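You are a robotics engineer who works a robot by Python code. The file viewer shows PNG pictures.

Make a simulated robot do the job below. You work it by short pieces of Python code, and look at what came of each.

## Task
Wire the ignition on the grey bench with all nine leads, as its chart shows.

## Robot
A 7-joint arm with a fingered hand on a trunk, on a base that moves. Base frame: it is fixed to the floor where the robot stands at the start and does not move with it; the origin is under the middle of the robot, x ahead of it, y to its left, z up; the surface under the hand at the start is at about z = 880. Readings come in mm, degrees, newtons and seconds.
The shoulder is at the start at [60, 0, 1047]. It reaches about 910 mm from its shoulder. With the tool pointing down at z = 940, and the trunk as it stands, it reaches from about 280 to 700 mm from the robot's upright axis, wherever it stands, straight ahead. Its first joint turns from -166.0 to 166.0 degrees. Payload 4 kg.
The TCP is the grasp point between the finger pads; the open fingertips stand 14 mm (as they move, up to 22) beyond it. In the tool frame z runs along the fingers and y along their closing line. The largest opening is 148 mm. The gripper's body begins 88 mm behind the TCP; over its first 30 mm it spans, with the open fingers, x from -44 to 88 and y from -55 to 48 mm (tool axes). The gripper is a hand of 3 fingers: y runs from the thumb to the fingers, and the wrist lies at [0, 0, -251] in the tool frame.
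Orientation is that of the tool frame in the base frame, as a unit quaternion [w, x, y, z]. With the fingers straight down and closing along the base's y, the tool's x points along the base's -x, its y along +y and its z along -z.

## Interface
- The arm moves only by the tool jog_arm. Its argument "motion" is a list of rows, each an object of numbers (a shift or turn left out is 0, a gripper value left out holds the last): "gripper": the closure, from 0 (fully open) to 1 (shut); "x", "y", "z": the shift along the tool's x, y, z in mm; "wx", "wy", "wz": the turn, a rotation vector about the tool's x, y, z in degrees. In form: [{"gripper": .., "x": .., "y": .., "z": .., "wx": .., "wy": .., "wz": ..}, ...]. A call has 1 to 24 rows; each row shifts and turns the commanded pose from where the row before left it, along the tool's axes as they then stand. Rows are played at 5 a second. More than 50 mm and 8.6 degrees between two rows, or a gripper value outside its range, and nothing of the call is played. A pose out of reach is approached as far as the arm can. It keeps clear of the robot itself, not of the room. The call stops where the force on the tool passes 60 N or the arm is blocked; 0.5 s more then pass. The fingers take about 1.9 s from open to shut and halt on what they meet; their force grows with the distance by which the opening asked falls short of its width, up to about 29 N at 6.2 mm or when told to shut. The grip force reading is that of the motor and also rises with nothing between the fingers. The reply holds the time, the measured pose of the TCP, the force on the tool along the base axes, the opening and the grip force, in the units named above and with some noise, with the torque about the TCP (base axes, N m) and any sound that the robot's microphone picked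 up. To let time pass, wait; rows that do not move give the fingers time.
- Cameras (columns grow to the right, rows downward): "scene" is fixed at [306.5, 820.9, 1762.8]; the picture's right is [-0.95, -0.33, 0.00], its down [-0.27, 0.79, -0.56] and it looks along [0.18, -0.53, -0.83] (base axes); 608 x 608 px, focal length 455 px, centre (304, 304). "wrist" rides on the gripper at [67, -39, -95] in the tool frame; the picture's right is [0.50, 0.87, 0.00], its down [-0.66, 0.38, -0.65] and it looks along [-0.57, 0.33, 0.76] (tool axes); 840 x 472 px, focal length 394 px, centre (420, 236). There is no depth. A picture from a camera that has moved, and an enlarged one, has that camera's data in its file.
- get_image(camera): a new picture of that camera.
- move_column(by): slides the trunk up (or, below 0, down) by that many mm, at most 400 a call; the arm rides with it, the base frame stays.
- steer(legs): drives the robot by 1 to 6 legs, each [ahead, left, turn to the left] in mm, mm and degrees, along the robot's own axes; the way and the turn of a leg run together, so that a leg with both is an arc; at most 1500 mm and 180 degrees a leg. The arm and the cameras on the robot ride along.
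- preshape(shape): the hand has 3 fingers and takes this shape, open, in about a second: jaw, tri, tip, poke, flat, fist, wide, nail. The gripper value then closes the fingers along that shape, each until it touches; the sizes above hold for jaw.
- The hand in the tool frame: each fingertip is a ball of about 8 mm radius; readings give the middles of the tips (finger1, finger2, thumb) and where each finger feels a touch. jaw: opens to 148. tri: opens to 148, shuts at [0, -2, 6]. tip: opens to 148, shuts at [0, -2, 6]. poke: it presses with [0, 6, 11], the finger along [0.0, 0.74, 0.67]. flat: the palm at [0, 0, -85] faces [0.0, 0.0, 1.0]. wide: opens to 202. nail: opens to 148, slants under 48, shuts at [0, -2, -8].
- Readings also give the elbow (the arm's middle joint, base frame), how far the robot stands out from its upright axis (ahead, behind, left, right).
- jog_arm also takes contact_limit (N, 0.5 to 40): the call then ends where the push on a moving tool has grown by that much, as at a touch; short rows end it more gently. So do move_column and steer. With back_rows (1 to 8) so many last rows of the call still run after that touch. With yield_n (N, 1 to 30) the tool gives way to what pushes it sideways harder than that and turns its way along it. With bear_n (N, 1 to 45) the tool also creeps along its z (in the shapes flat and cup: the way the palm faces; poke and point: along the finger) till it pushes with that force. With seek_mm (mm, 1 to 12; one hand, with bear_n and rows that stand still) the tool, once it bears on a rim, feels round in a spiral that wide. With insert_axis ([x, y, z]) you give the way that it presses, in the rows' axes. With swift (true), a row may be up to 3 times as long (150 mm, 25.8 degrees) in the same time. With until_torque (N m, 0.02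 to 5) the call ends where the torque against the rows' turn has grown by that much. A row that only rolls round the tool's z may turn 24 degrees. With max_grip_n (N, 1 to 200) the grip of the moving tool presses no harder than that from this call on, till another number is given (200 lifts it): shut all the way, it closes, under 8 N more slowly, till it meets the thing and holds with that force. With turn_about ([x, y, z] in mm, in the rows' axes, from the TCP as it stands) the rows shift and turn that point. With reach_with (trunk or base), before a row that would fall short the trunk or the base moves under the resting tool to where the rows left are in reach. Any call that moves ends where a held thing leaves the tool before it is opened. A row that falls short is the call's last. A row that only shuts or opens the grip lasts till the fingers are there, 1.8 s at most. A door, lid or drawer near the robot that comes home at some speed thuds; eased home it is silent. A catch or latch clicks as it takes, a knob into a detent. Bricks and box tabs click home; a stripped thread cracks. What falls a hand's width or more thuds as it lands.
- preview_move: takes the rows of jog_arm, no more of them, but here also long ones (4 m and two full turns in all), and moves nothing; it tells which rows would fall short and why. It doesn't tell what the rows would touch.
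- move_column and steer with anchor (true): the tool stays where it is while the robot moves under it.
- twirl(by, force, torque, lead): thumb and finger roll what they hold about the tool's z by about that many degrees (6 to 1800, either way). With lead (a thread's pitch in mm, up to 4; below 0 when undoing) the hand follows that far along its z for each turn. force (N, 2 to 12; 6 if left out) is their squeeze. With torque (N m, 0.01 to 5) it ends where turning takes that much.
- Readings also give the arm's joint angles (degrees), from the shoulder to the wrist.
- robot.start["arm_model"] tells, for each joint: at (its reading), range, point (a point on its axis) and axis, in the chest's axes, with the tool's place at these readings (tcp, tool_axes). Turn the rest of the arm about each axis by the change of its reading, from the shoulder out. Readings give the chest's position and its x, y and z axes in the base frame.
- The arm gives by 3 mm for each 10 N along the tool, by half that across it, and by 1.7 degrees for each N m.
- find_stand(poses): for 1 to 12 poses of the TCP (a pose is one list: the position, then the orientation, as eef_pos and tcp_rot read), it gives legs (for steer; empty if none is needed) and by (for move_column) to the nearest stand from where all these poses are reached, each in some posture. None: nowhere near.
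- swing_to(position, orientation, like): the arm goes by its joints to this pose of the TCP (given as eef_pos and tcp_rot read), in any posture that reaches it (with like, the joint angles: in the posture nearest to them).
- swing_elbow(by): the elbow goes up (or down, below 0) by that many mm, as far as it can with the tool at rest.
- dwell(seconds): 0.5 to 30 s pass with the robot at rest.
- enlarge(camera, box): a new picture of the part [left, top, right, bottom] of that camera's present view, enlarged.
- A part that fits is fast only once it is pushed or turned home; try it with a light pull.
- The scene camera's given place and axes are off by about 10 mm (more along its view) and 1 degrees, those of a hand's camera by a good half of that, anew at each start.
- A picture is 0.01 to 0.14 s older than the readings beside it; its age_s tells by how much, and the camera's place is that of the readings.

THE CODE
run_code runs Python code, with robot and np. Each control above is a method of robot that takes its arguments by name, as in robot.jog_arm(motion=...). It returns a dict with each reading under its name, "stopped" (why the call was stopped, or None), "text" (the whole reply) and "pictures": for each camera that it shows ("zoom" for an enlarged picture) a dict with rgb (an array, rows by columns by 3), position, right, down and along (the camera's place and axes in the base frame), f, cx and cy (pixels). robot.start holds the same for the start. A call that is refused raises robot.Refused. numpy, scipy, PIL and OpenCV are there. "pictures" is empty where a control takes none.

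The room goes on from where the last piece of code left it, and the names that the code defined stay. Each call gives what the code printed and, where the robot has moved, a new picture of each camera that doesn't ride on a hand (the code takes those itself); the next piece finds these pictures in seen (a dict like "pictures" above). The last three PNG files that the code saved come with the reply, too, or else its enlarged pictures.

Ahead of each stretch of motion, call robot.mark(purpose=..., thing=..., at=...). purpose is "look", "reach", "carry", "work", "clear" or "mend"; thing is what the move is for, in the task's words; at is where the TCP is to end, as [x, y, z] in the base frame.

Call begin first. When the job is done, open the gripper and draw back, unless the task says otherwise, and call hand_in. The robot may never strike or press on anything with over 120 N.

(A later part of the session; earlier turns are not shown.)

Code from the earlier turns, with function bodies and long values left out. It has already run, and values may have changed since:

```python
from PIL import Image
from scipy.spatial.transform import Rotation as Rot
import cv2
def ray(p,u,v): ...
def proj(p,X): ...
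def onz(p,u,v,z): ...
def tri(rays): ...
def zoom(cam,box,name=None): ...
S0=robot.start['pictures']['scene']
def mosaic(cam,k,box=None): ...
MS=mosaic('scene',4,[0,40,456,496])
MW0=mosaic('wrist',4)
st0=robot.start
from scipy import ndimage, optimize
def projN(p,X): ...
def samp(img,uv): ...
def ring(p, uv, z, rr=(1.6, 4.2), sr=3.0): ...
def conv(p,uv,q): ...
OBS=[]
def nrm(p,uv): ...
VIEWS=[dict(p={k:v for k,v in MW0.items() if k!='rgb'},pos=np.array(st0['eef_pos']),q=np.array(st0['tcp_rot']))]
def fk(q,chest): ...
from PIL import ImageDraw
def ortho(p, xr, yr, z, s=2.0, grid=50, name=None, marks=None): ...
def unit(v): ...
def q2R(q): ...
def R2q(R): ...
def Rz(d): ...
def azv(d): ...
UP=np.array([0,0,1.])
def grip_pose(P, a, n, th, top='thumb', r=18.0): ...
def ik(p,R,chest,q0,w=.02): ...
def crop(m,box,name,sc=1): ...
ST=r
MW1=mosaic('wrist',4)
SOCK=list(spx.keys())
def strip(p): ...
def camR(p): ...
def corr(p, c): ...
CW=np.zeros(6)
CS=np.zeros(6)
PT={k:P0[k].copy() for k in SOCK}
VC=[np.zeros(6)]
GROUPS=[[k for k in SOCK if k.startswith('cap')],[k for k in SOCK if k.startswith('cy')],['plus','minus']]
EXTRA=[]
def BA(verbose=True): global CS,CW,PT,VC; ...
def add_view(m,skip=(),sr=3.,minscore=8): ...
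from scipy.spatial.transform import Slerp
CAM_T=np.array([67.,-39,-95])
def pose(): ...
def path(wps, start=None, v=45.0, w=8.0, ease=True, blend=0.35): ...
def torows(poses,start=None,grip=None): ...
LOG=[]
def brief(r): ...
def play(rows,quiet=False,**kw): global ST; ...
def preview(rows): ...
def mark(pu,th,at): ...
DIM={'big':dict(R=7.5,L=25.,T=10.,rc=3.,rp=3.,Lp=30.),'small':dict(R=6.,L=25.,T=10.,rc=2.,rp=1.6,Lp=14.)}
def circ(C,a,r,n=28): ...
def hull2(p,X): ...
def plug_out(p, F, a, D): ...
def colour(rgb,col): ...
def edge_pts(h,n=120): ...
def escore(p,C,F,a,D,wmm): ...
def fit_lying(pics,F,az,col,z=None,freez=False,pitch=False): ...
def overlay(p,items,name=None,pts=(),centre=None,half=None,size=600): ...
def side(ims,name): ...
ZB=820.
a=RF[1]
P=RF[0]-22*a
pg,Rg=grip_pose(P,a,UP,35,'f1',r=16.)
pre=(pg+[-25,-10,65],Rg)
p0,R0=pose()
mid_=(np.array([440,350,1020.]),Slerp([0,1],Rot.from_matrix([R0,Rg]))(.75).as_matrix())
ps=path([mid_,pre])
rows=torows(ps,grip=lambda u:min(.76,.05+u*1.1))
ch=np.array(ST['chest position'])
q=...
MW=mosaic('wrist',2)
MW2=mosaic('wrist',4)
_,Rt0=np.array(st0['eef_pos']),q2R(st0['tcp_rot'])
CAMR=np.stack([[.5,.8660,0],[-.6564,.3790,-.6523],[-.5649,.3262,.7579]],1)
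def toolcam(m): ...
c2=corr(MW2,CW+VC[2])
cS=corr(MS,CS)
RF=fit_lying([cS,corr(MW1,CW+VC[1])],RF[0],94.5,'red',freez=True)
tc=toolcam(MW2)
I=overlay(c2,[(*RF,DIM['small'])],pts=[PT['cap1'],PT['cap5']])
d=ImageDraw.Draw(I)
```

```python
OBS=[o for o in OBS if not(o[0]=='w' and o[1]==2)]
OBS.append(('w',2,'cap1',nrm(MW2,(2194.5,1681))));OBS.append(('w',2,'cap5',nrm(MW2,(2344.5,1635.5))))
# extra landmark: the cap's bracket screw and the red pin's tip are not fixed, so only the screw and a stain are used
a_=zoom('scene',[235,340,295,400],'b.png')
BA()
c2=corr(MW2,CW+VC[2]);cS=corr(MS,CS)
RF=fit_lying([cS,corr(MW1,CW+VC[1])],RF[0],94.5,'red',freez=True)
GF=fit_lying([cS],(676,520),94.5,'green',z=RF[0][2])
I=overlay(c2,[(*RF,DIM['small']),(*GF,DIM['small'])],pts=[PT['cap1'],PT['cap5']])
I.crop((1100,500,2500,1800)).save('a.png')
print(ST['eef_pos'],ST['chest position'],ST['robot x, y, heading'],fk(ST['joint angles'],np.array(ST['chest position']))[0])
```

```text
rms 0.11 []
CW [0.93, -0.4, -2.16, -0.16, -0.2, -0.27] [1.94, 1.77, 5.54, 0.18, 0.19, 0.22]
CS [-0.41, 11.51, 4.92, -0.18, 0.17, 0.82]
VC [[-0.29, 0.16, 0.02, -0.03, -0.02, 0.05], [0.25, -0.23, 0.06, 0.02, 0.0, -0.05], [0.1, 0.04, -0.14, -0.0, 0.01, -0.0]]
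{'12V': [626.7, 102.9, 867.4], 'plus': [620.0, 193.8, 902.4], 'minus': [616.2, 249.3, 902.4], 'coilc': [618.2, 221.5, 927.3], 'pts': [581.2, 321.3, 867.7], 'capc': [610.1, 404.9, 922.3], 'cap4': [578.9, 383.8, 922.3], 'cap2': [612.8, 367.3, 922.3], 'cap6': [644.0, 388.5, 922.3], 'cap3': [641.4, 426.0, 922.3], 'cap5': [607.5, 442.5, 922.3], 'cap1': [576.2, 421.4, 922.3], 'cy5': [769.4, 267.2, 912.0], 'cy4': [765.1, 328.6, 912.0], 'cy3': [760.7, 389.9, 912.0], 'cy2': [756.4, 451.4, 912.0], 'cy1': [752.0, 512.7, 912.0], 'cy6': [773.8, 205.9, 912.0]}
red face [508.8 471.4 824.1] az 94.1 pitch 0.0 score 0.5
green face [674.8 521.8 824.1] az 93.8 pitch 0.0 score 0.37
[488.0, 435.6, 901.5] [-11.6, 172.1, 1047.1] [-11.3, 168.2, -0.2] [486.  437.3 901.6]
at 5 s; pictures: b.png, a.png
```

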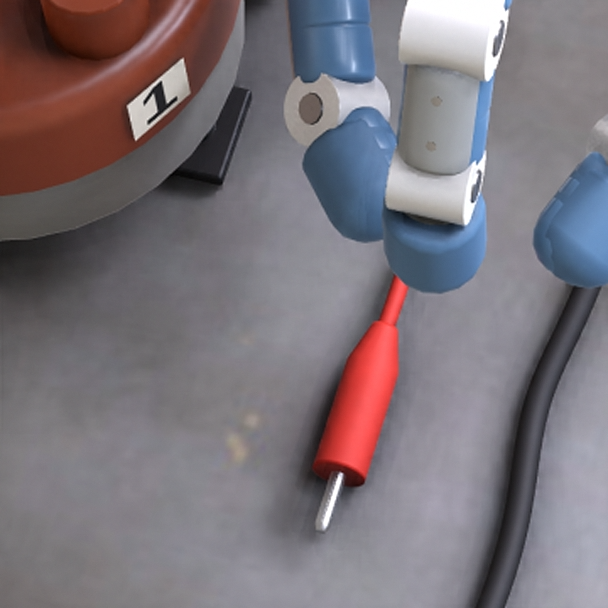

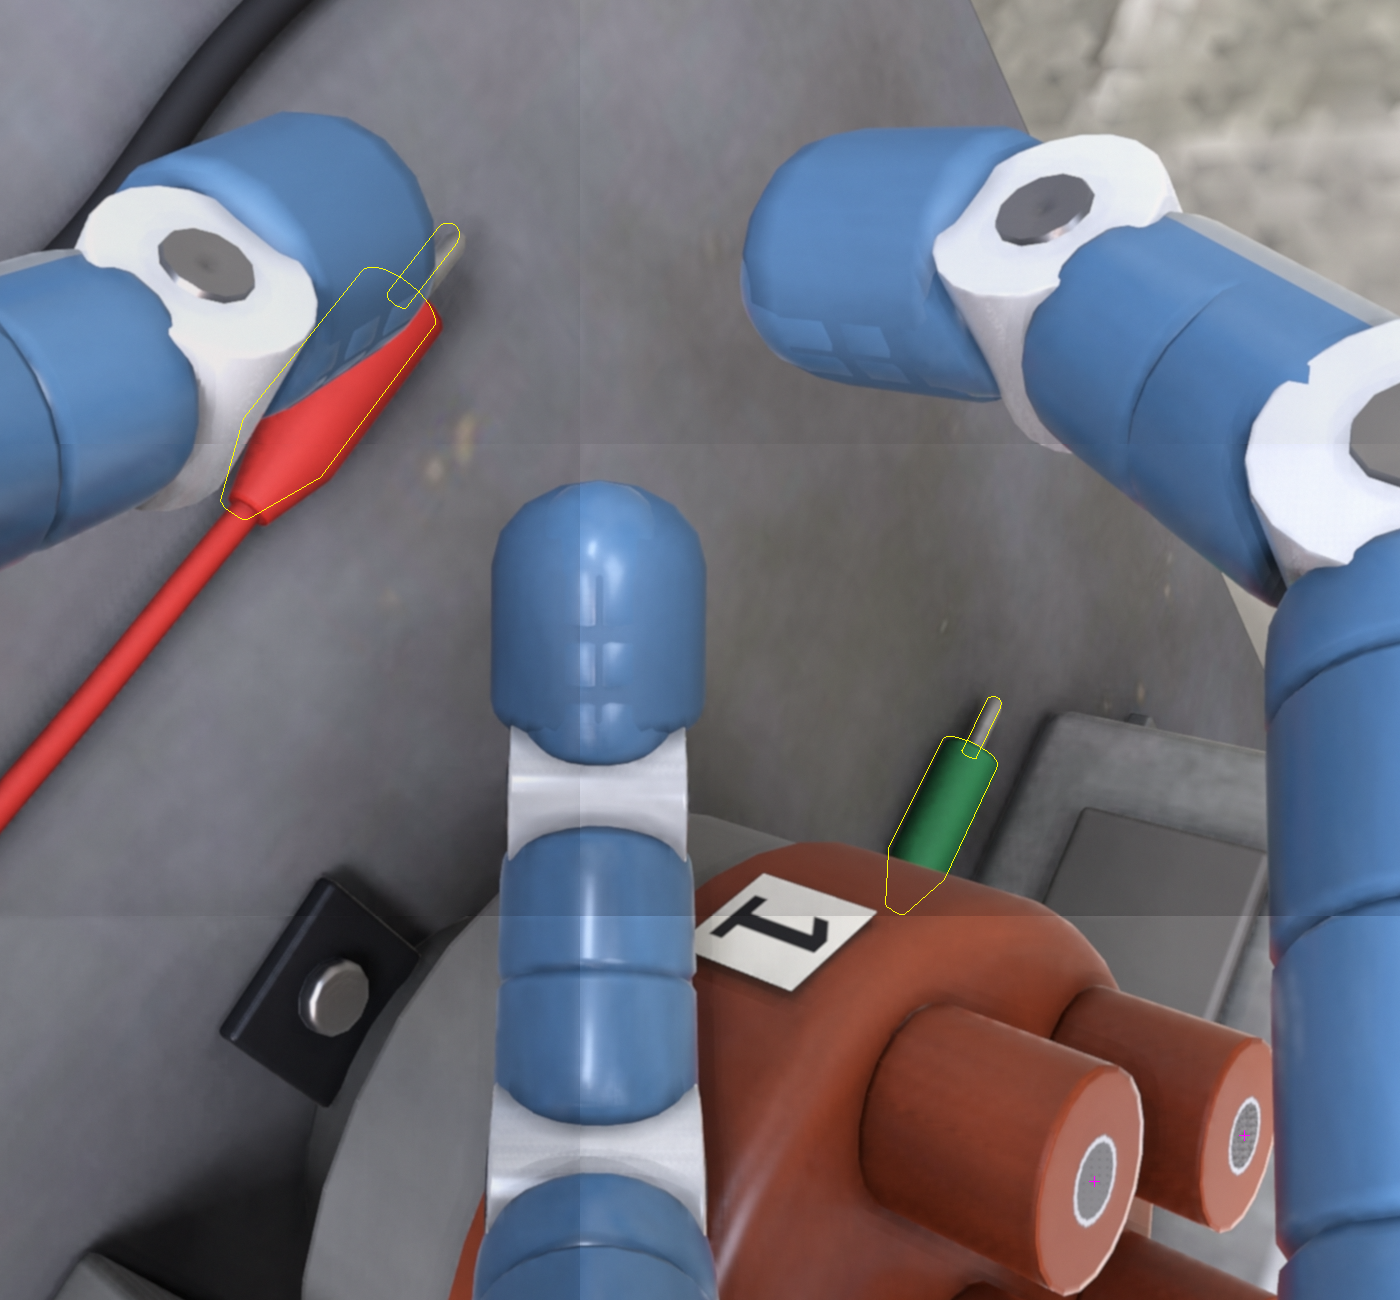

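```python
ZB=818.3
def gr(r): return float(np.clip((82-r)/74,0,1))
def picpose(p):
    R=camR(p)@CAMR0.T;return p['position']-R@CAM_T,R
U,_,Vt=np.linalg.svd(np.stack([[.5,.8660,0],[-.6545,.3779,-.6548],[-.5671,.3274,.7558]],1));CAMR0=U@Vt;CAMR=CAMR0
def here():
    global HP
    HP=robot.get_image(camera='wrist')['pictures']['wrist'];return picpose(HP)
h=here();print(h[0],ST['eef_pos'],np.degrees(Rot.from_matrix(h[1]@pose()[1].T).as_rotvec()).round(2).tolist())
P=RF[0]-22*RF[1]+[-1.5,0,0];P[2]=ZB+8
ag=azv(80)
pg,Rg=grip_pose(P,ag,UP,35,'f1',r=21.)
hov=(pg+[0,0,16],Rg)
ps=path([(pg+[-8,-3,40],Rg),hov],start=h,v=25,w=6)
rows=torows(ps,start=h,grip=gr(21.5))
mark('reach','red lead, left plug',pg)
r=play(rows,contact_limit=6)
print(hov[0],here()[0])
MW=mosaic('wrist',2);c=corr(MW,CW)
overlay(c,[(*RF,DIM['small'])],'a.png')
zs=zoom('scene',[225,310,325,410],'b.png')
```

```text
[486.1 434.5 900.5] [488.0, 435.6, 901.5] [0.03, -0.08, -0.03]
t 7.8 pos [511.3, 451.2, 855.2] q [-0.195, 0.511, 0.725, 0.418] F [-0.6, 0.2, 0.0] M [0.0, 0.02, 0.03] w 26.4 gf 0.1 stop None
  tips [[18.5, 10.4, 6.0], [-19.2, 10.4, 6.3], [0.6, -21.5, 5.8]] J [-13.0, 42.6, -3.2, 110.4, 90.5, 52.1, -86.0]
  > joints allow a turn about the tool's z of: [250.0, -80.0]
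[509.1 450.5 854.3] [511.7 451.7 855.6]
at 8 s; pictures: scene, a.png, b.png
```

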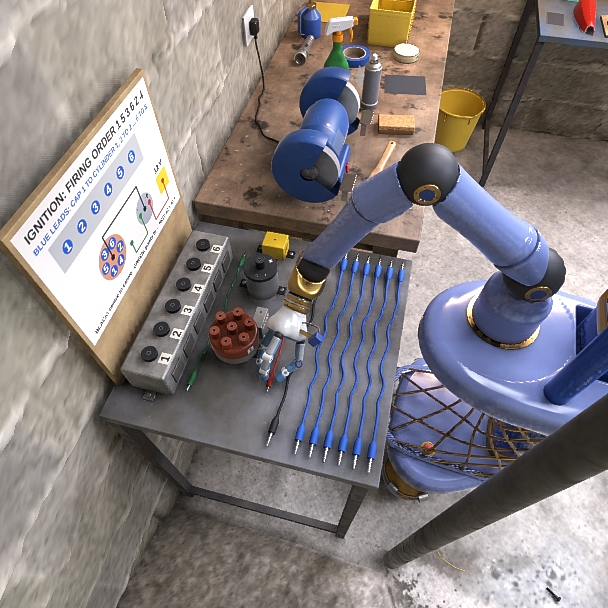

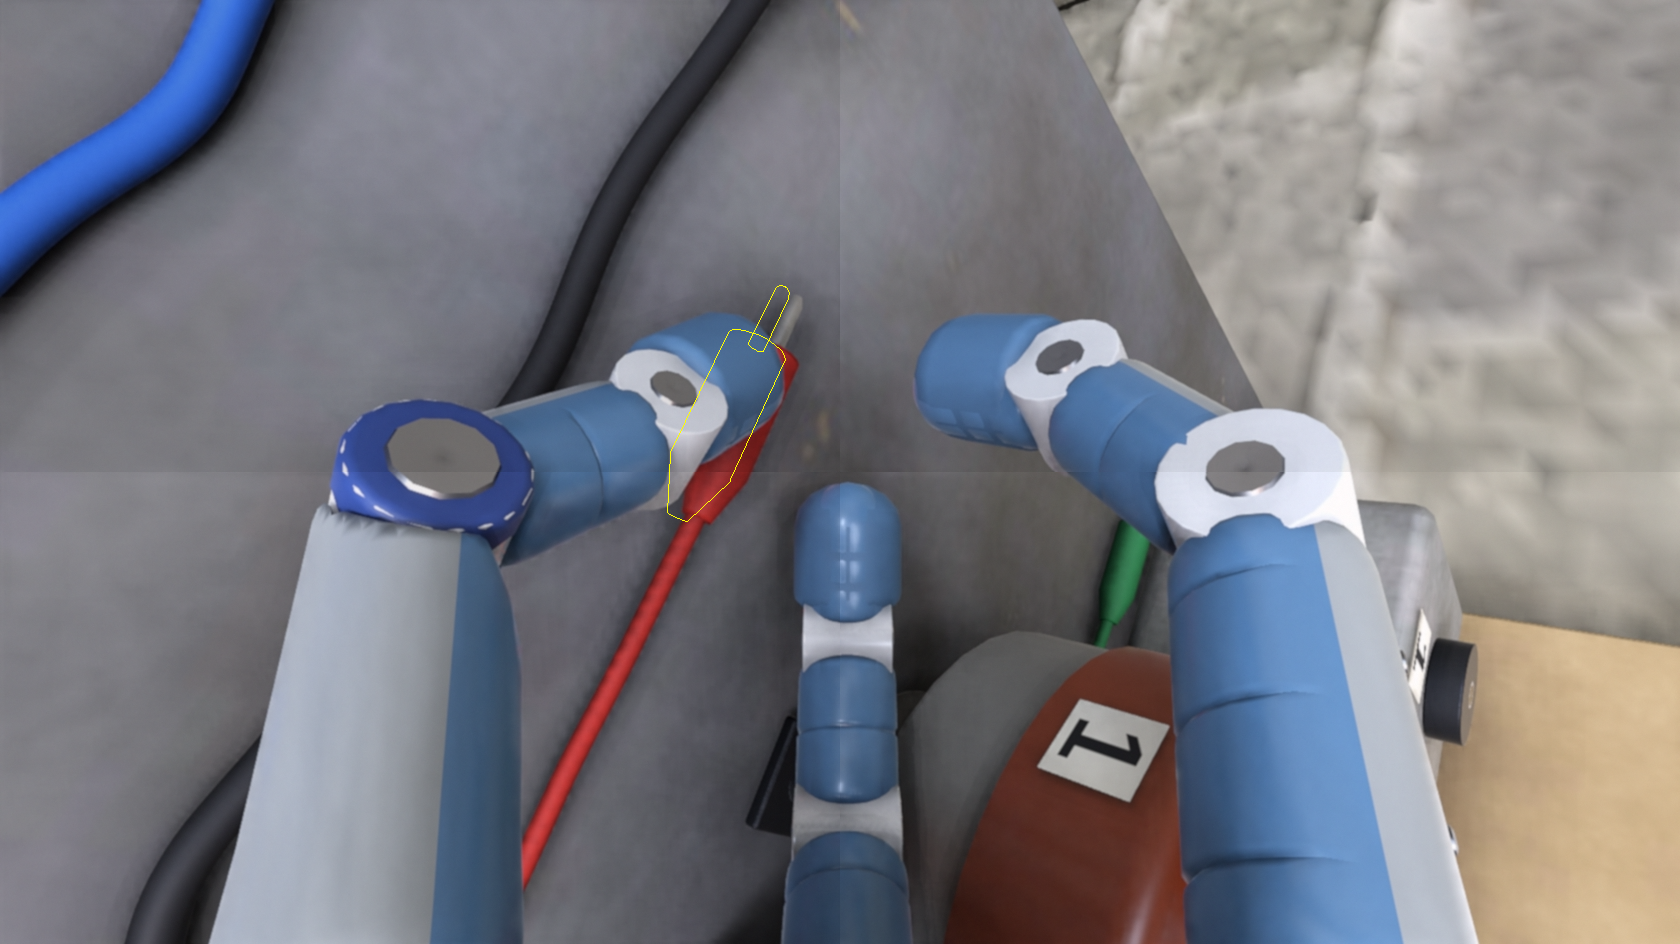

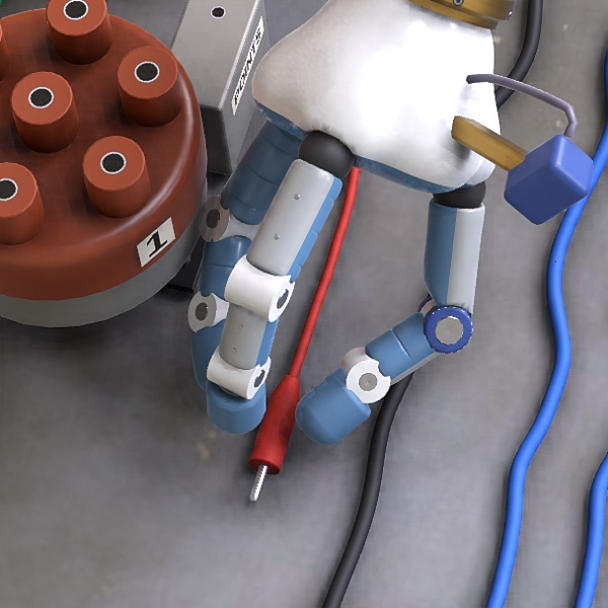

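```python
def fkpose(s):
    A=np.array(s['chest axes']).T;U,_,Vt=np.linalg.svd(A);A=U@Vt
    p,R,_=fk(s['joint angles'],np.zeros(3));U,_,Vt=np.linalg.svd(R)
    return np.array(s['chest position'])+A@p,A@U@Vt
s1={'joint angles':[-11.0,-11.8,-19.6,108.9,-4.0,82.3,-97.7],'chest position':[-11.7,172.2,1046.9],'chest axes':[[1.0,-0.0032,0.0],[0.0032,1.0,0.0002],[0.0,-0.0002,1.0]],'eef_pos':[336.9,106.2,1125.8]}
for s,p in[(st0,MW0),(s1,MW1),(LOG[0],MW2),(LOG[-1],MW)]:
    f=fkpose(s);h=picpose(p);print(f[0],np.array(s['eef_pos'])-f[0],h[0]-f[0],np.degrees(Rot.from_matrix(h[1]@f[1].T).as_rotvec()).round(2).tolist(),s['chest position'],s['chest axes'])
```

```text
[ 349.8  -65.2 1124.9] [-0.1 -1.1 -0.6] [-1.1  1.9 -0.2] [-0.1, -0.03, -0.03] [0.1, -0.4, 1046.4] [[1.0, 0.0, 0.0], [0.0, 1.0, -0.0001], [0.0, 0.0001, 1.0]]
[ 337.8  106.2 1125.4] [-0.9 -0.   0.4] [ 0.3 -0.3 -0.7] [-0.02, -0.05, -0.1] [-11.7, 172.2, 1046.9] [[1.0, -0.0032, 0.0], [0.0032, 1.0, 0.0002], [0.0, -0.0002, 1.0]]
[486.8 435.7 901.5] [ 1.2 -0.1  0. ] [-0.7 -1.3 -1. ] [-0.05, -0.09, 0.05] [-11.6, 172.1, 1047.1] [[1.0, -0.0032, -0.0001], [0.0032, 1.0, -0.0001], [0.0001, 0.0001, 1.0]]
[511.  451.2 855.2] [ 0.3  0.  -0. ] [0.6 0.5 0.4] [-0.02, 0.01, 0.07] [-11.5, 172.1, 1047.1] [[1.0, -0.0032, -0.0001], [0.0032, 1.0, -0.0001], [0.0001, 0.0001, 1.0]]
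at 8 s; pictures: none, as the robot has not moved
```

```python
def pose(): return fkpose(ST)
def setcam(m,s=None):
    p,R=fkpose(s or ST);q=dict(m);q['position']=p+R@CAM_T;q['right'],q['down'],q['along']=(R@CAMR0).T;return q
MW0=setcam(MW0,st0);MW1=setcam(MW1,s1);MW2=setcam(MW2,LOG[0]);MW3=setcam(mosaic('wrist',4))
for i,m in enumerate((MW0,MW1,MW2)): VIEWS[i]['p']=strip(m)
VIEWS.append(dict(p=strip(MW3)))
import inspect
VSIG=np.array([.5,.5,.5,.06,.06,.06])
def BA(verbose=True):
    global CW,CS,PT,VC
    names=list(PT);nv=len(VIEWS)
    while len(VC)<nv: VC.append(np.zeros(6))
    x0=np.r_[CW,CS,np.concatenate(VC),np.concatenate([PT[k] for k in names])]
    ix={k:i for i,k in enumerate(names)};ci=np.array([nv if o[0]=='s' else o[1] for o in OBS]);pi=np.array([ix[o[2]] for o in OBS]);UV=np.array([o[3] for o in OBS])
    sg=np.array([(0.0003 if o[0]=='s' else 0.0006)*(o[4] if len(o)>4 else 1) for o in OBS])[:,None]
    P_=np.array([v['p']['position'] for v in VIEWS]+[S0['position']]);R_=np.array([camR(v['p']) for v in VIEWS]+[camR(S0)])
    def f(x,det=False):
        cw,cs=x[:6],x[6:12];vc=x[12:12+6*nv].reshape(nv,6);PP=x[12+6*nv:].reshape(-1,3);P=dict(zip(names,PP))
        C=np.r_[cw+vc,[cs]];pos=P_+np.einsum('nij,nj->ni',R_,C[:,:3]);R=R_@Rot.from_rotvec(np.radians(C[:,3:])).as_matrix()
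        d=np.einsum('nji,nj->ni',R[ci],PP[pi]-pos[ci]);e=(d[:,:2]/d[:,2:]-UV)/sg
        if det: return e
        res=[e.ravel(),cw/[4,4,6,.5,.5,.5],cs/[10,10,20,1,1,1],(vc/VSIG).ravel()]
        for g in GROUPS:
            z=np.array([P[k][2] for k in g]);res.append((z-z.mean())/.05)
        for fn in EXTRA: res.append(np.atleast_1d(fn(cw,cs,P)))
        return np.concatenate(res)
    s=optimize.least_squares(f,x0,loss='soft_l1',f_scale=2.)
    x=s.x;CW,CS=x[:6],x[6:12];VC=list(x[12:12+6*nv].reshape(nv,6));PT=dict(zip(names,x[12+6*nv:].reshape(-1,3)))
    if verbose:
        e=f(x,True);print('rms',np.sqrt((e**2).mean()).round(2),[(o[:3],v.round(1).tolist()) for o,v in zip(OBS,e) if np.abs(v).max()>3])
        sd=np.sqrt(np.diag(np.linalg.inv(s.jac.T@s.jac)))
        print('CW',CW.round(2).tolist(),sd[:6].round(2).tolist());print('CS',CS.round(2).tolist());print('VC',[v.round(2).tolist() for v in VC[-5:]])
        print({k:v.round(1).tolist() for k,v in PT.items()})
BA()
MM=[MW0,MW1,MW2,MW3]
cams=[corr(MS,CS)]+[corr(m,CW+VC[i]) for i,m in enumerate(MM)]
side([ortho(c,(470,570),(430,570),ZB,3.2,20) for c in(cams[0],cams[2])],'a.png')
side([ortho(c,(470,570),(430,570),ZB,3.2,20) for c in(cams[3],cams[4])],'b.png')
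```

```text
rms 0.11 []
CW [-0.65, -0.66, -2.17, -0.18, -0.25, -0.33] [1.76, 1.55, 5.54, 0.18, 0.16, 0.19]
CS [-1.9, 12.43, -1.25, -0.17, 0.12, 0.76]
VC [[0.12, 0.1, -0.12, -0.01, 0.02, 0.0], [-0.15, -0.11, 0.08, 0.01, -0.02, -0.01], [0.01, 0.0, 0.02, 0.0, -0.0, -0.0], [-0.0, -0.0, 0.0, 0.0, -0.0, -0.0]]
{'12V': [630.4, 101.9, 865.2], 'plus': [623.5, 193.5, 900.4], 'minus': [619.6, 249.5, 900.4], 'coilc': [621.7, 221.5, 925.5], 'pts': [584.3, 322.0, 865.4], 'capc': [613.3, 406.3, 920.5], 'cap4': [581.8, 385.0, 920.5], 'cap2': [616.0, 368.5, 920.5], 'cap6': [647.5, 389.8, 920.5], 'cap3': [644.7, 427.7, 920.5], 'cap5': [610.5, 444.2, 920.5], 'cap1': [579.0, 422.8, 920.5], 'cy5': [774.0, 267.7, 910.2], 'cy4': [769.5, 329.6, 910.2], 'cy3': [765.1, 391.4, 910.2], 'cy2': [760.6, 453.3, 910.2], 'cy1': [756.1, 515.2, 910.2], 'cy6': [778.5, 205.9, 910.2]}
at 8 s; pictures: a.png, b.png
```

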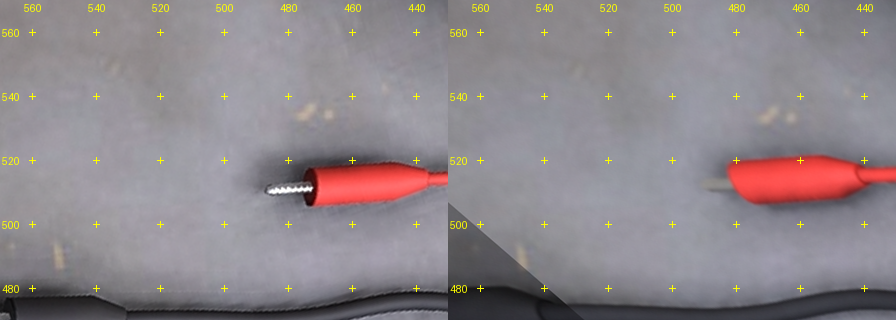

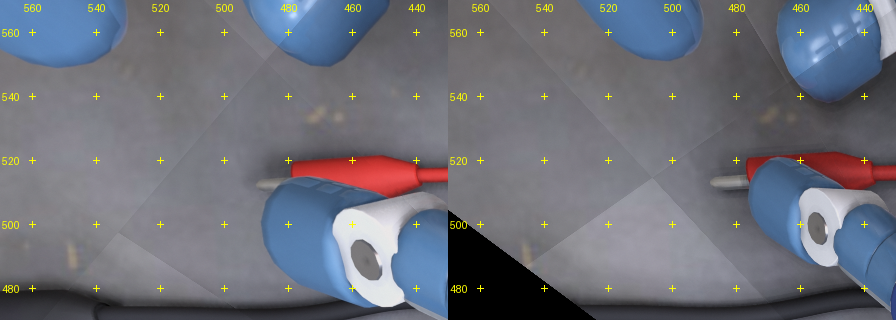

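```python
def patch(c,X,h,s=.2):
    ax=np.arange(-h,h+1e-6,s);G=np.stack(list(np.meshgrid(ax,ax))+[np.zeros((len(ax),len(ax)))],-1)+X
    uv=projN(c,G);im=cv2.remap(c['rgb'],(uv[...,0]-.5).astype(np.float32),(uv[...,1]-.5).astype(np.float32),cv2.INTER_LINEAR).astype(np.float32)
    g=(im[...,0]*1.5+im[...,1]*.5-im[...,2])/(cv2.GaussianBlur(im.mean(2),(0,0),15)+5)
    return cv2.GaussianBlur(g,(0,0),1.5)-cv2.GaussianBlur(g,(0,0),14)
REF={}
def match(c,name,sr=6,h=7):
    X=PT[name];A=patch(c,X,h+sr);m=cv2.matchTemplate(A,REF[name],cv2.TM_CCOEFF_NORMED);j,i=np.unravel_index(m.argmax(),m.shape)
    return proj(c,X+[i*.2-sr,j*.2-sr,0]),m.max()
def stain(name,x,y,views):
    X=np.array([x,y,ZB]);PT[name]=X;c=corr(MS,CS);REF[name]=patch(c,X,7);OBS.append(('s',0,name,nrm(c,proj(c,X))))
    for i in views:
        c=corr(MM[i],CW+VC[i]);u,s=match(c,name);print(name,i,round(float(s),2),onz(c,*u,ZB)-X)
        if s>.6: OBS.append(('w',i,name,nrm(c,u),1.5))
stain('st1',535,471,[1,2,3]);stain('st2',489,551,[1,2,3])
side([ortho(c,(440,600),(100,400),ZB,2.2,20) for c in(cams[0],cams[2])],'a.png')
GROUPS.append(['st1','st2']);BA()
```

```text
st1 1 0.98 [-0.8 -4.4  0. ]
st1 2 0.98 [-0.8 -3.   0. ]
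st1 3 0.96 [-0.8 -4.6  0. ]
st2 1 0.7 [ 0.  -4.8  0. ]
st2 2 0.87 [ 0.8 -4.2  0. ]
st2 3 0.42 [-0.2 -6.   0. ]
rms 0.15 []
CW [-0.83, -1.54, -8.83, -0.15, -0.28, -0.28] [1.69, 1.2, 3.99, 0.16, 0.13, 0.16]
CS [-0.05, 12.66, -2.51, 0.02, 0.27, 0.88]
VC [[0.14, 0.05, -0.07, -0.02, 0.02, 0.01], [-0.15, -0.08, 0.03, 0.01, -0.02, 0.0], [-0.13, 0.21, -0.01, -0.01, -0.02, -0.01], [0.12, -0.21, -0.0, 0.01, 0.01, 0.0]]
{'12V': [625.9, 98.8, 869.5], 'plus': [619.4, 190.6, 904.5], 'minus': [615.5, 246.5, 904.5], 'coilc': [617.6, 218.6, 929.5], 'pts': [580.3, 319.2, 869.5], 'capc': [609.4, 403.6, 924.6], 'cap4': [578.0, 382.3, 924.6], 'cap2': [612.1, 365.7, 924.6], 'cap6': [643.6, 386.9, 924.6], 'cap3': [640.9, 424.8, 924.6], 'cap5': [606.8, 441.5, 924.6], 'cap1': [575.3, 420.1, 924.6], 'cy5': [769.6, 264.5, 914.4], 'cy4': [765.3, 326.4, 914.4], 'cy3': [760.9, 388.2, 914.4], 'cy2': [756.5, 450.1, 914.4], 'cy1': [752.1, 511.9, 914.4], 'cy6': [774.1, 202.6, 914.4], 'st1': [532.1, 466.9, 819.4], 'st2': [486.7, 547.2, 819.4]}
at 8 s; pictures: a.png
```

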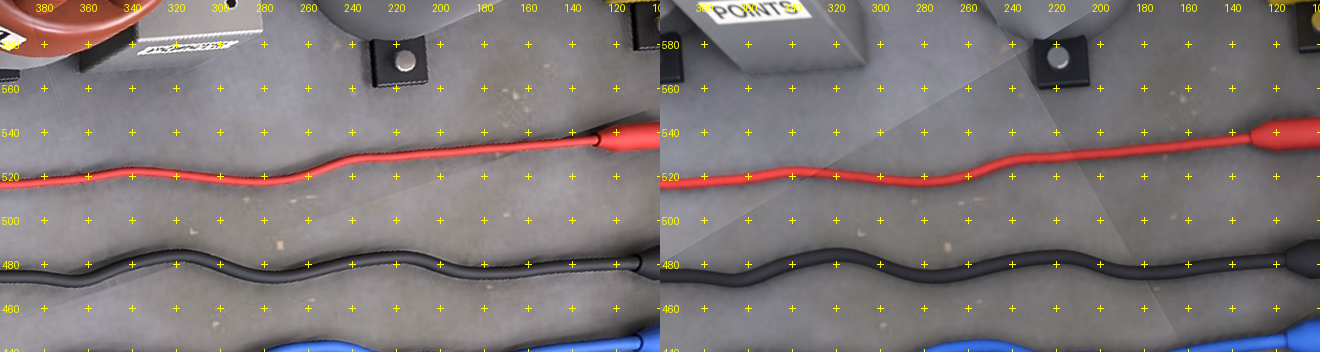

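```python
ZB=819.4
def sphere_out(c,X,r):
    d=np.array(X)-c['position'];L=np.linalg.norm(d);u=d/L
    return projN(c,circ(np.array(X)-u*r*r/L,u,r*np.sqrt(1-r*r/L/L),60))
def tipsov(m,tips,box,r=9.5):
    tc=toolcam(m);I=Image.fromarray(m['rgb']).copy();d=ImageDraw.Draw(I)
    for t in tips:
        h=sphere_out(tc,t,r);d.line([tuple(x) for x in np.r_[h,h[:1]]],fill=(0,255,0),width=2)
    return [I.crop(b) for b in box]
side(tipsov(MW0,st0['fingertips'],[(330,180,880,700),(2550,180,3100,700),(1500,1280,1900,1700)]),'a.png')
side(tipsov(MW3,ST['fingertips'],[(1200,560,2200,1300)]),'b.png')
cS=corr(MS,CS);c1=corr(MW1,CW+VC[1]);c3=corr(MW3,CW+VC[3])
RF=fit_lying([cS,c1],RF[0]+[0,-3,0],94.5,'red',freez=True)
overlay(c3,[(*RF,DIM['small'])],'c.png',centre=RF[0],half=45)
```

```text
red face [507.5 470.7 825.1] az 94.2 pitch 0.0 score 0.49
at 8 s; pictures: a.png, b.png, c.png
```

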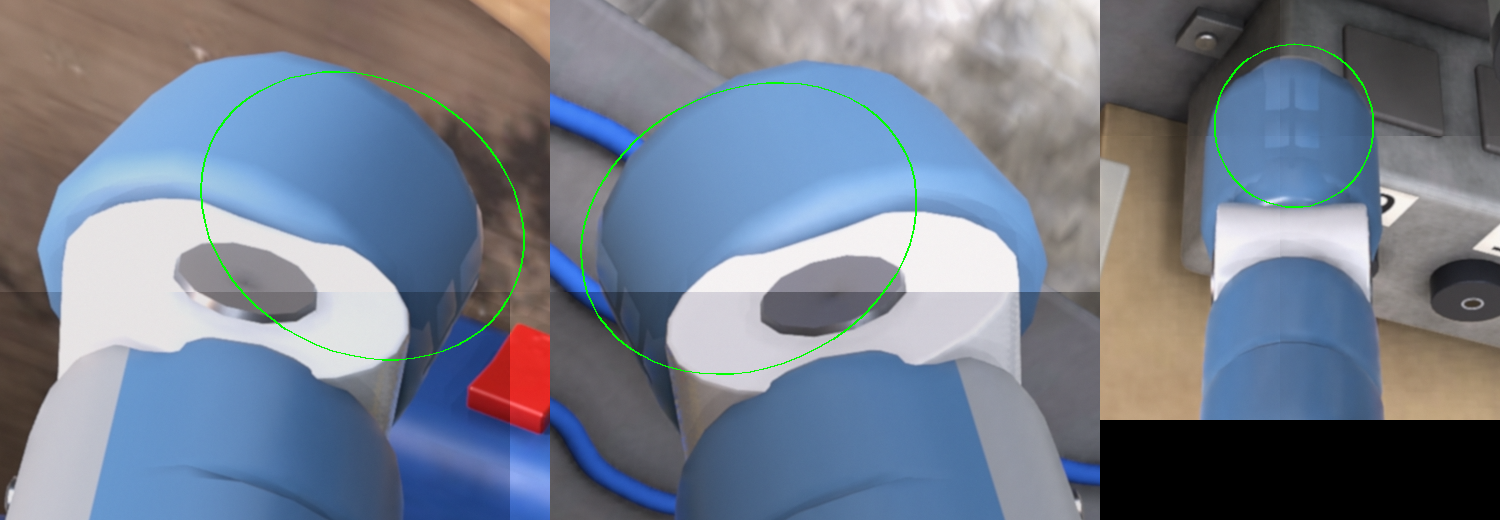

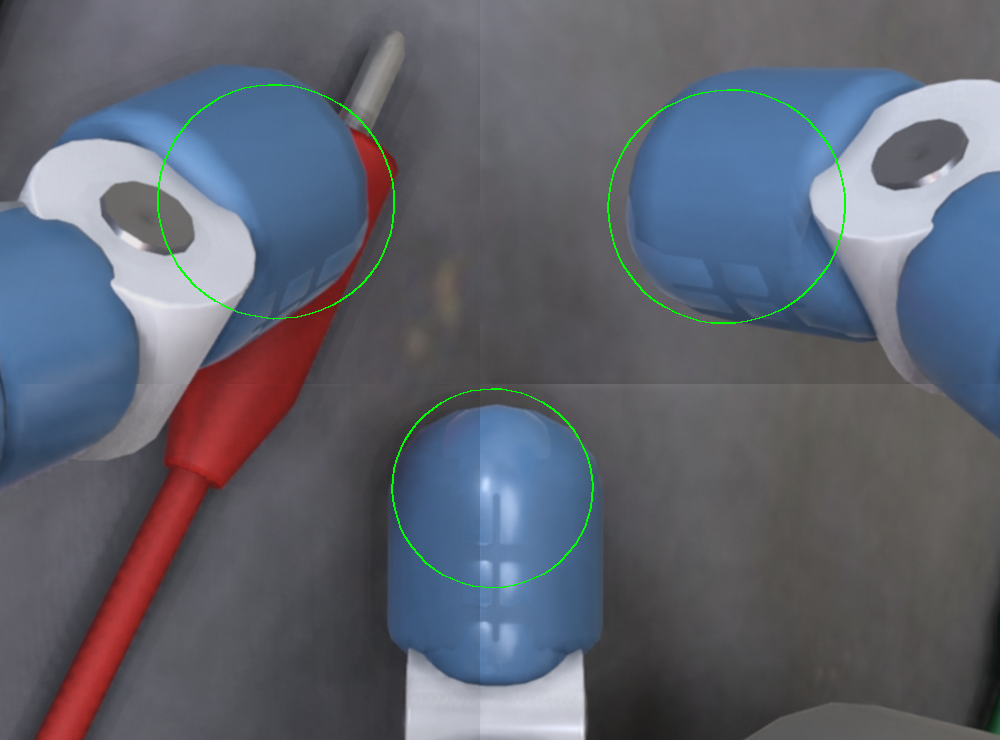

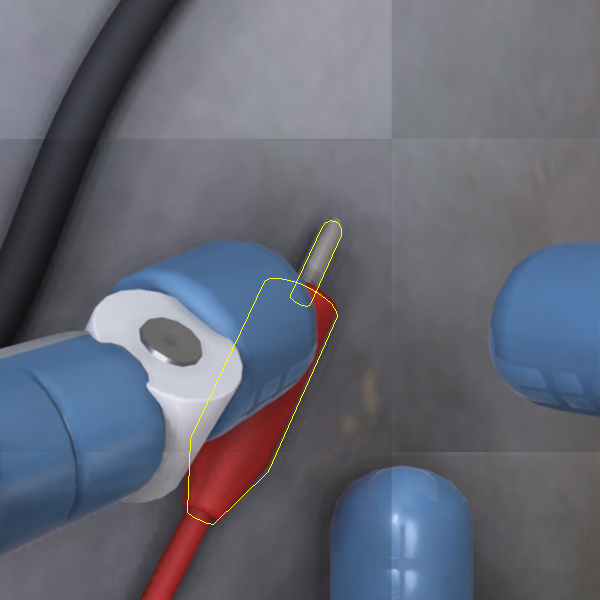

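```python
EXTRA.append(lambda cw,cs,P:(cw[2]+8.3)/1.0);BA(False)
P=RF[0]-22*RF[1]+[-1.,0,0];P[2]=ZB+8
pg,Rg=grip_pose(P,ag,UP,35,'f1',r=21.5)
ps=path([(pg+[0,0,9],Rg)],v=5,ease=False)+[(pg+[0,0,z],Rg) for z in(6,3,1.5,0,-1,-2,-3)]
mark('reach','red lead, left plug',pg)
r=play(torows(ps),contact_limit=2.5)
print(pg,pose()[0]);p,R=pose();print([(p+R@t).round(1).tolist() for t in ST['fingertips']])
MW=setcam(mosaic('wrist',2));c=corr(MW,CW)
overlay(c,[(*RF,DIM['small'])],'a.png',centre=RF[0]-15*RF[1],half=60)
zs=zoom('scene',[225,310,325,410],'b.png')
```

```text
t 10.0 pos [508.6, 449.7, 841.1] q [-0.195, 0.511, 0.726, 0.418] F [-0.1, 0.4, 1.5] M [0.02, 0.05, 0.03] w 27.0 gf 0.1 stop stopped in row 8: the force on the tool changed by as much as was asked; the commanded pose now lies on the row's line, as far along as the tool got
  tips [[18.5, 10.4, 6.0], [-19.2, 10.4, 6.3], [-0.2, -21.0, 6.2]] J [-12.6, 44.3, -2.8, 110.9, 92.0, 52.0, -88.7]
  > touch: [-, -, [-5.7, -22.1, 14.5]]
  > joints allow a turn about the tool's z of: [260.0, -80.0]
  > stopped in row 8: the force on the tool changed by as much as was asked; the commanded pose now lies on the row's line, as far along as the tool got
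[508.3 450.  839.6] [506.7 449.8 840.8]
[[509.5, 466.6, 854.7], [524.7, 445.2, 827.7], [488.6, 451.9, 828.6]]
at 10 s; pictures: scene, a.png, b.png
```

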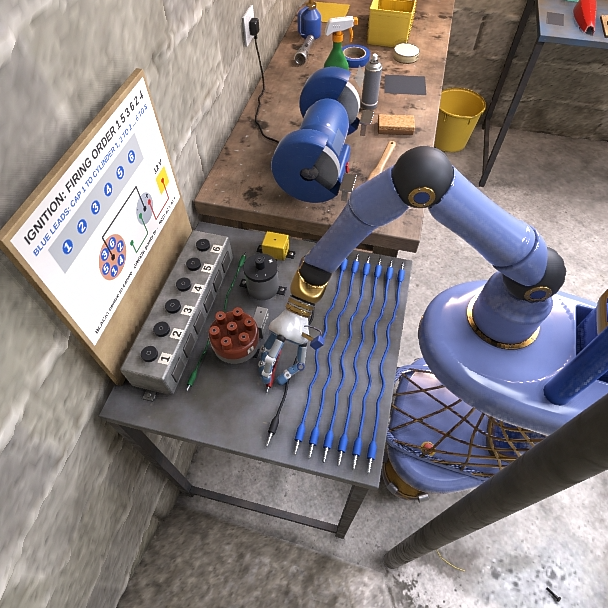

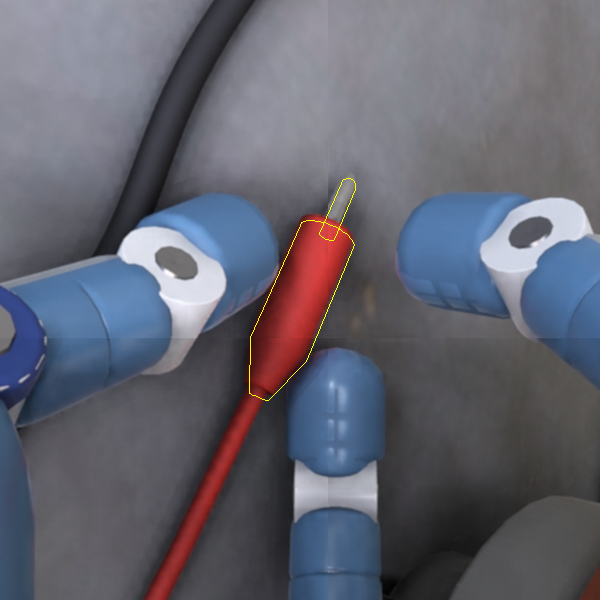

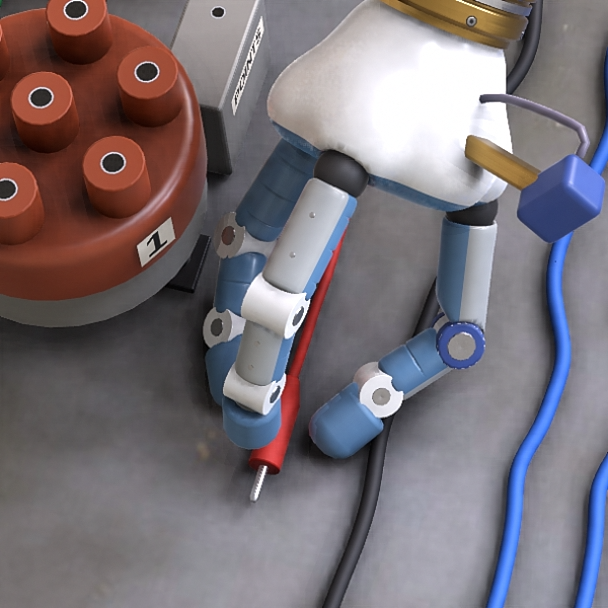

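```python
p,R=pose();G=R@Rz(120)
d=G[:,1]*2.4
rows=torows([(p+d*.8,R),(p+d,R),(p+d,R)],grip=gr(17.5))+[dict(gripper=1.),dict(),dict()]
mark('reach','red lead, left plug',p+d)
r=play(rows,max_grip_n=15)
p,R=pose();print([(p+R@t).round(1).tolist() for t in ST['fingertips']])
MW=setcam(mosaic('wrist',2));c=corr(MW,CW)
overlay(c,[(*RF,DIM['small'])],'a.png',centre=RF[0]-15*RF[1],half=60)
zs=zoom('scene',[225,310,325,410],'b.png')
```

```text
t 11.6 pos [508.9, 448.9, 840.4] q [-0.195, 0.511, 0.725, 0.418] F [0.8, 0.4, 1.6] M [0.01, 0.02, 0.02] w 15.6 gf 5.6 stop None
  tips [[6.4, 3.6, 6.5], [-16.3, 9.6, 6.4], [0.6, -17.7, 6.1]] J [-12.6, 44.4, -2.8, 110.8, 92.2, 51.9, -88.9]
  > mean force: [0.21, 0.06, 0.57]
  > touch: [-, -, [-4.7, -19.6, 15.0]]
  > joints allow a turn about the tool's z of: [260.0, -80.0]
[[509.5, 459.1, 842.5], [524.1, 446.7, 828.9], [492.5, 452.7, 830.0]]
at 12 s; pictures: scene, a.png, b.png
```

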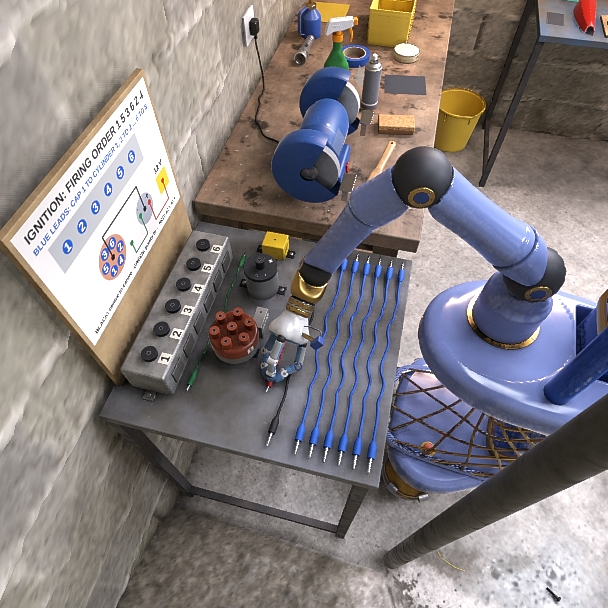

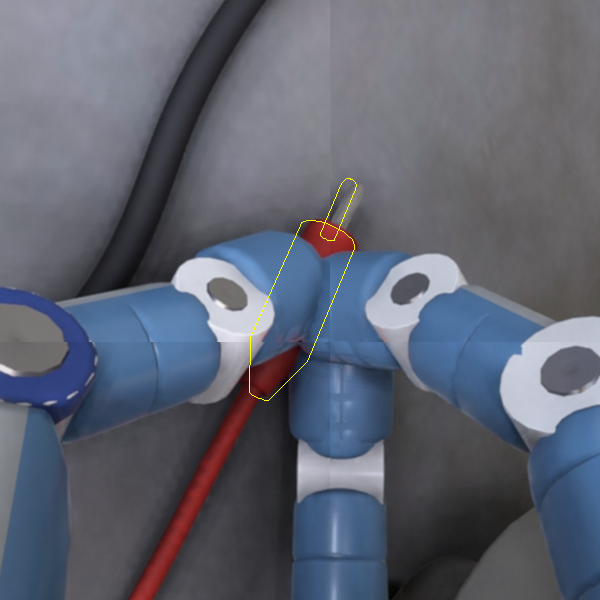

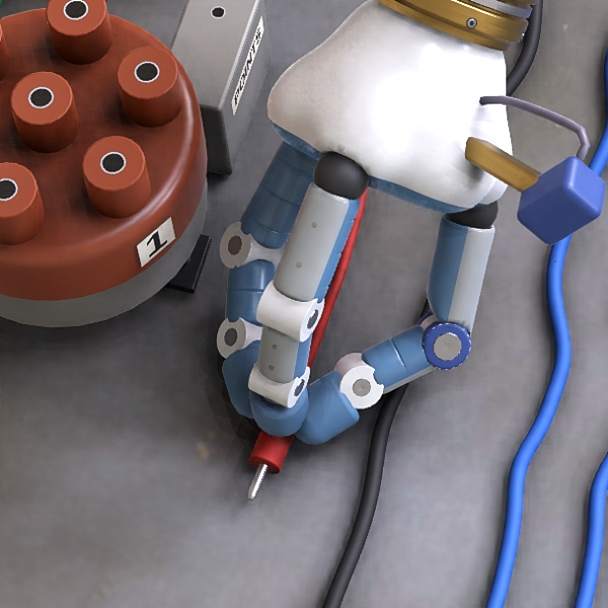

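```python
print(ST['text'])
zoom('wrist',[350,150,490,250],'a.png');zoom('scene',[252,355,302,400],'b.png')
```

```text
clock: 11.6
eef_pos: [508.9, 448.9, 840.4]
tcp_rot: [-0.195, 0.511, 0.725, 0.418]
force: [0.8, 0.4, 1.6]
mean force: [0.21, 0.06, 0.57]
moment: [0.01, 0.02, 0.02]
gripper_width: 15.6
finger_force: 5.6
shape: jaw
fingertips: [[6.4, 3.6, 6.5], [-16.3, 9.6, 6.4], [0.6, -17.7, 6.1]]
touch: [-, -, [-4.7, -19.6, 15.0]]
joint angles: [-12.6, 44.4, -2.8, 110.8, 92.2, 51.9, -88.9]
elbow: [302.5, 225.0, 1263.7]
joints allow a turn about the tool's z of: [260.0, -80.0]
trunk travel left (down, up): [-482.0, 108.0]
robot x, y, heading: [-11.3, 168.2, -0.2]
stands out: [568.0, 299.0, 340.0, 289.0]
chest position: [-11.6, 172.1, 1047.1]
chest axes: [[1.0, -0.0032, -0.0001], [0.0032, 1.0, -0.0001], [0.0001, 0.0001, 1.0]]
at 12 s; pictures: a.png, b.png
```

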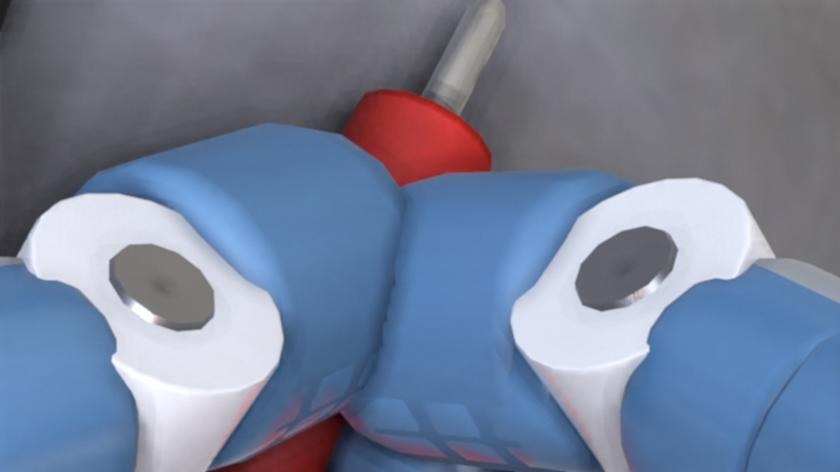

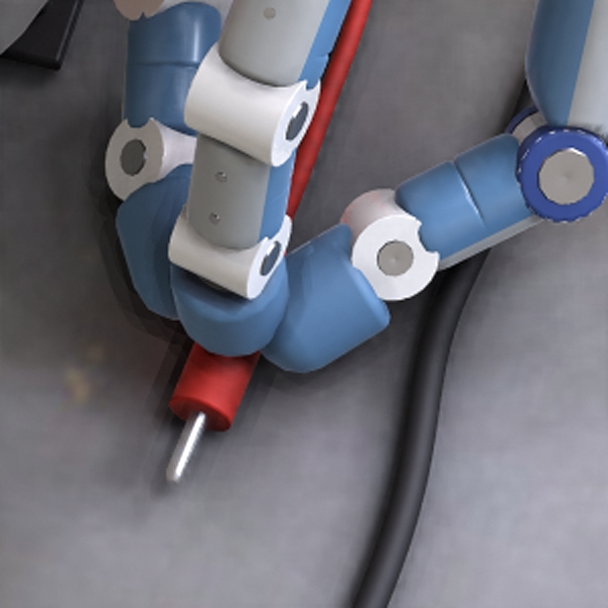

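```python
p,R=pose()
mark('carry','red lead, left plug',p+[0,0,10])
rows=torows([(p+[0,0,z],R) for z in(.7,1.5,1.5,4,7,10)])
r=play(rows)
p,R=pose();print([(p+R@t).round(1).tolist() for t in ST['fingertips']])
MW=setcam(mosaic('wrist',2));c=corr(MW,CW)
overlay(c,[(*RF,DIM['small'])],'a.png',centre=RF[0]-15*RF[1],half=60)
zoom('scene',[242,345,312,410],'b.png')
```

```text
t 13.4 pos [507.8, 448.3, 840.2] q [-0.196, 0.511, 0.726, 0.417] F [0.0, -0.8, 0.0] M [0.0, 0.01, 0.04] w 4.5 gf 14.8 stop stopped in row 4: the held thing left the tool; the commanded pose is now the measured one
  tips [[5.3, 0.7, 7.2], [-7.5, 4.7, 6.9], [0.1, -15.1, 6.1]] J [-12.6, 44.3, -2.8, 110.8, 92.0, 51.9, -88.8]
  > touch: [-, -, [-4.6, -10.3, 8.8]]
  > joints allow a turn about the tool's z of: [260.0, -80.0]
  > stopped in row 4: the held thing left the tool; the commanded pose is now the measured one
[[507.2, 458.6, 840.8], [515.9, 451.5, 833.5], [494.8, 452.7, 831.3]]
at 13 s; pictures: scene, a.png, b.png
```

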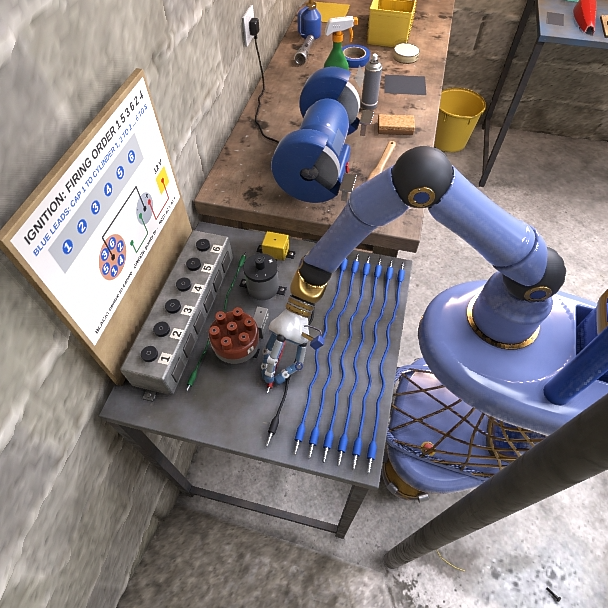

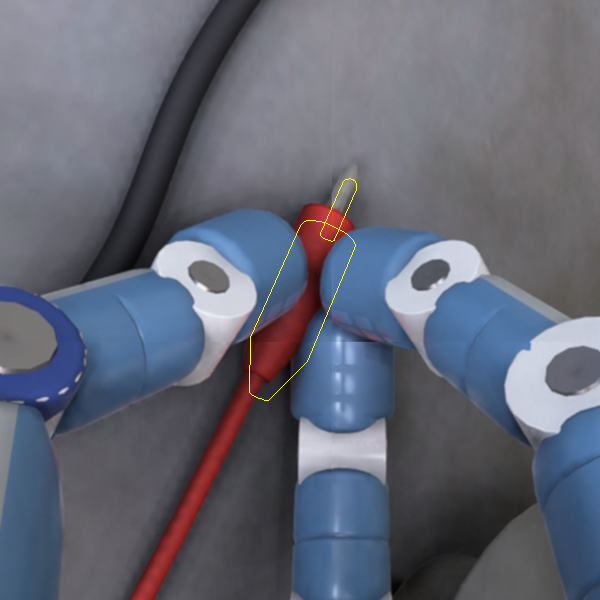

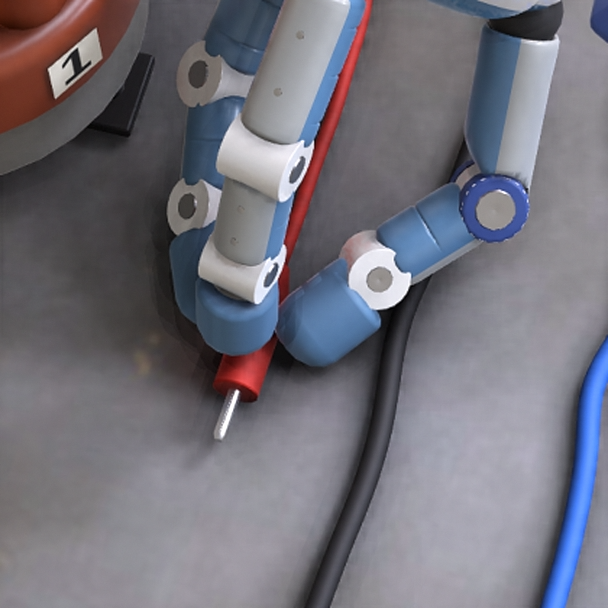

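```python
p,R=pose()
mark('carry','red lead, left plug',p+[0,0,12])
rows=torows([(p+[0,0,z],R) for z in(2,5,8,12)])
r=play(rows)
p,R=pose();print([(p+R@t).round(1).tolist() for t in ST['fingertips']])
MW=setcam(mosaic('wrist',2));c=corr(MW,CW)
overlay(c,[(*RF,DIM['small'])],'a.png',centre=RF[0]-15*RF[1],half=60)
zoom('scene',[242,345,312,410],'b.png')
```

```text
t 14.7 pos [506.8, 449.2, 845.5] q [-0.197, 0.51, 0.726, 0.417] F [-0.8, 0.5, -0.1] M [0.0, 0.0, 0.0] w 3.8 gf 9.6 stop stopped in row 4: the held thing left the tool; the commanded pose is now the measured one
  tips [[3.9, -0.1, 6.5], [-6.6, 3.0, 5.3], [-0.3, -10.4, 4.2]] J [-12.6, 43.4, -2.8, 111.0, 91.4, 51.9, -87.8]
  > joints allow a turn about the tool's z of: [260.0, -80.0]
  > stopped in row 4: the held thing left the tool; the commanded pose is now the measured one
[[506.8, 457.3, 846.1], [513.6, 450.6, 840.6], [498.8, 451.6, 840.3]]
at 15 s; pictures: scene, a.png, b.png
```

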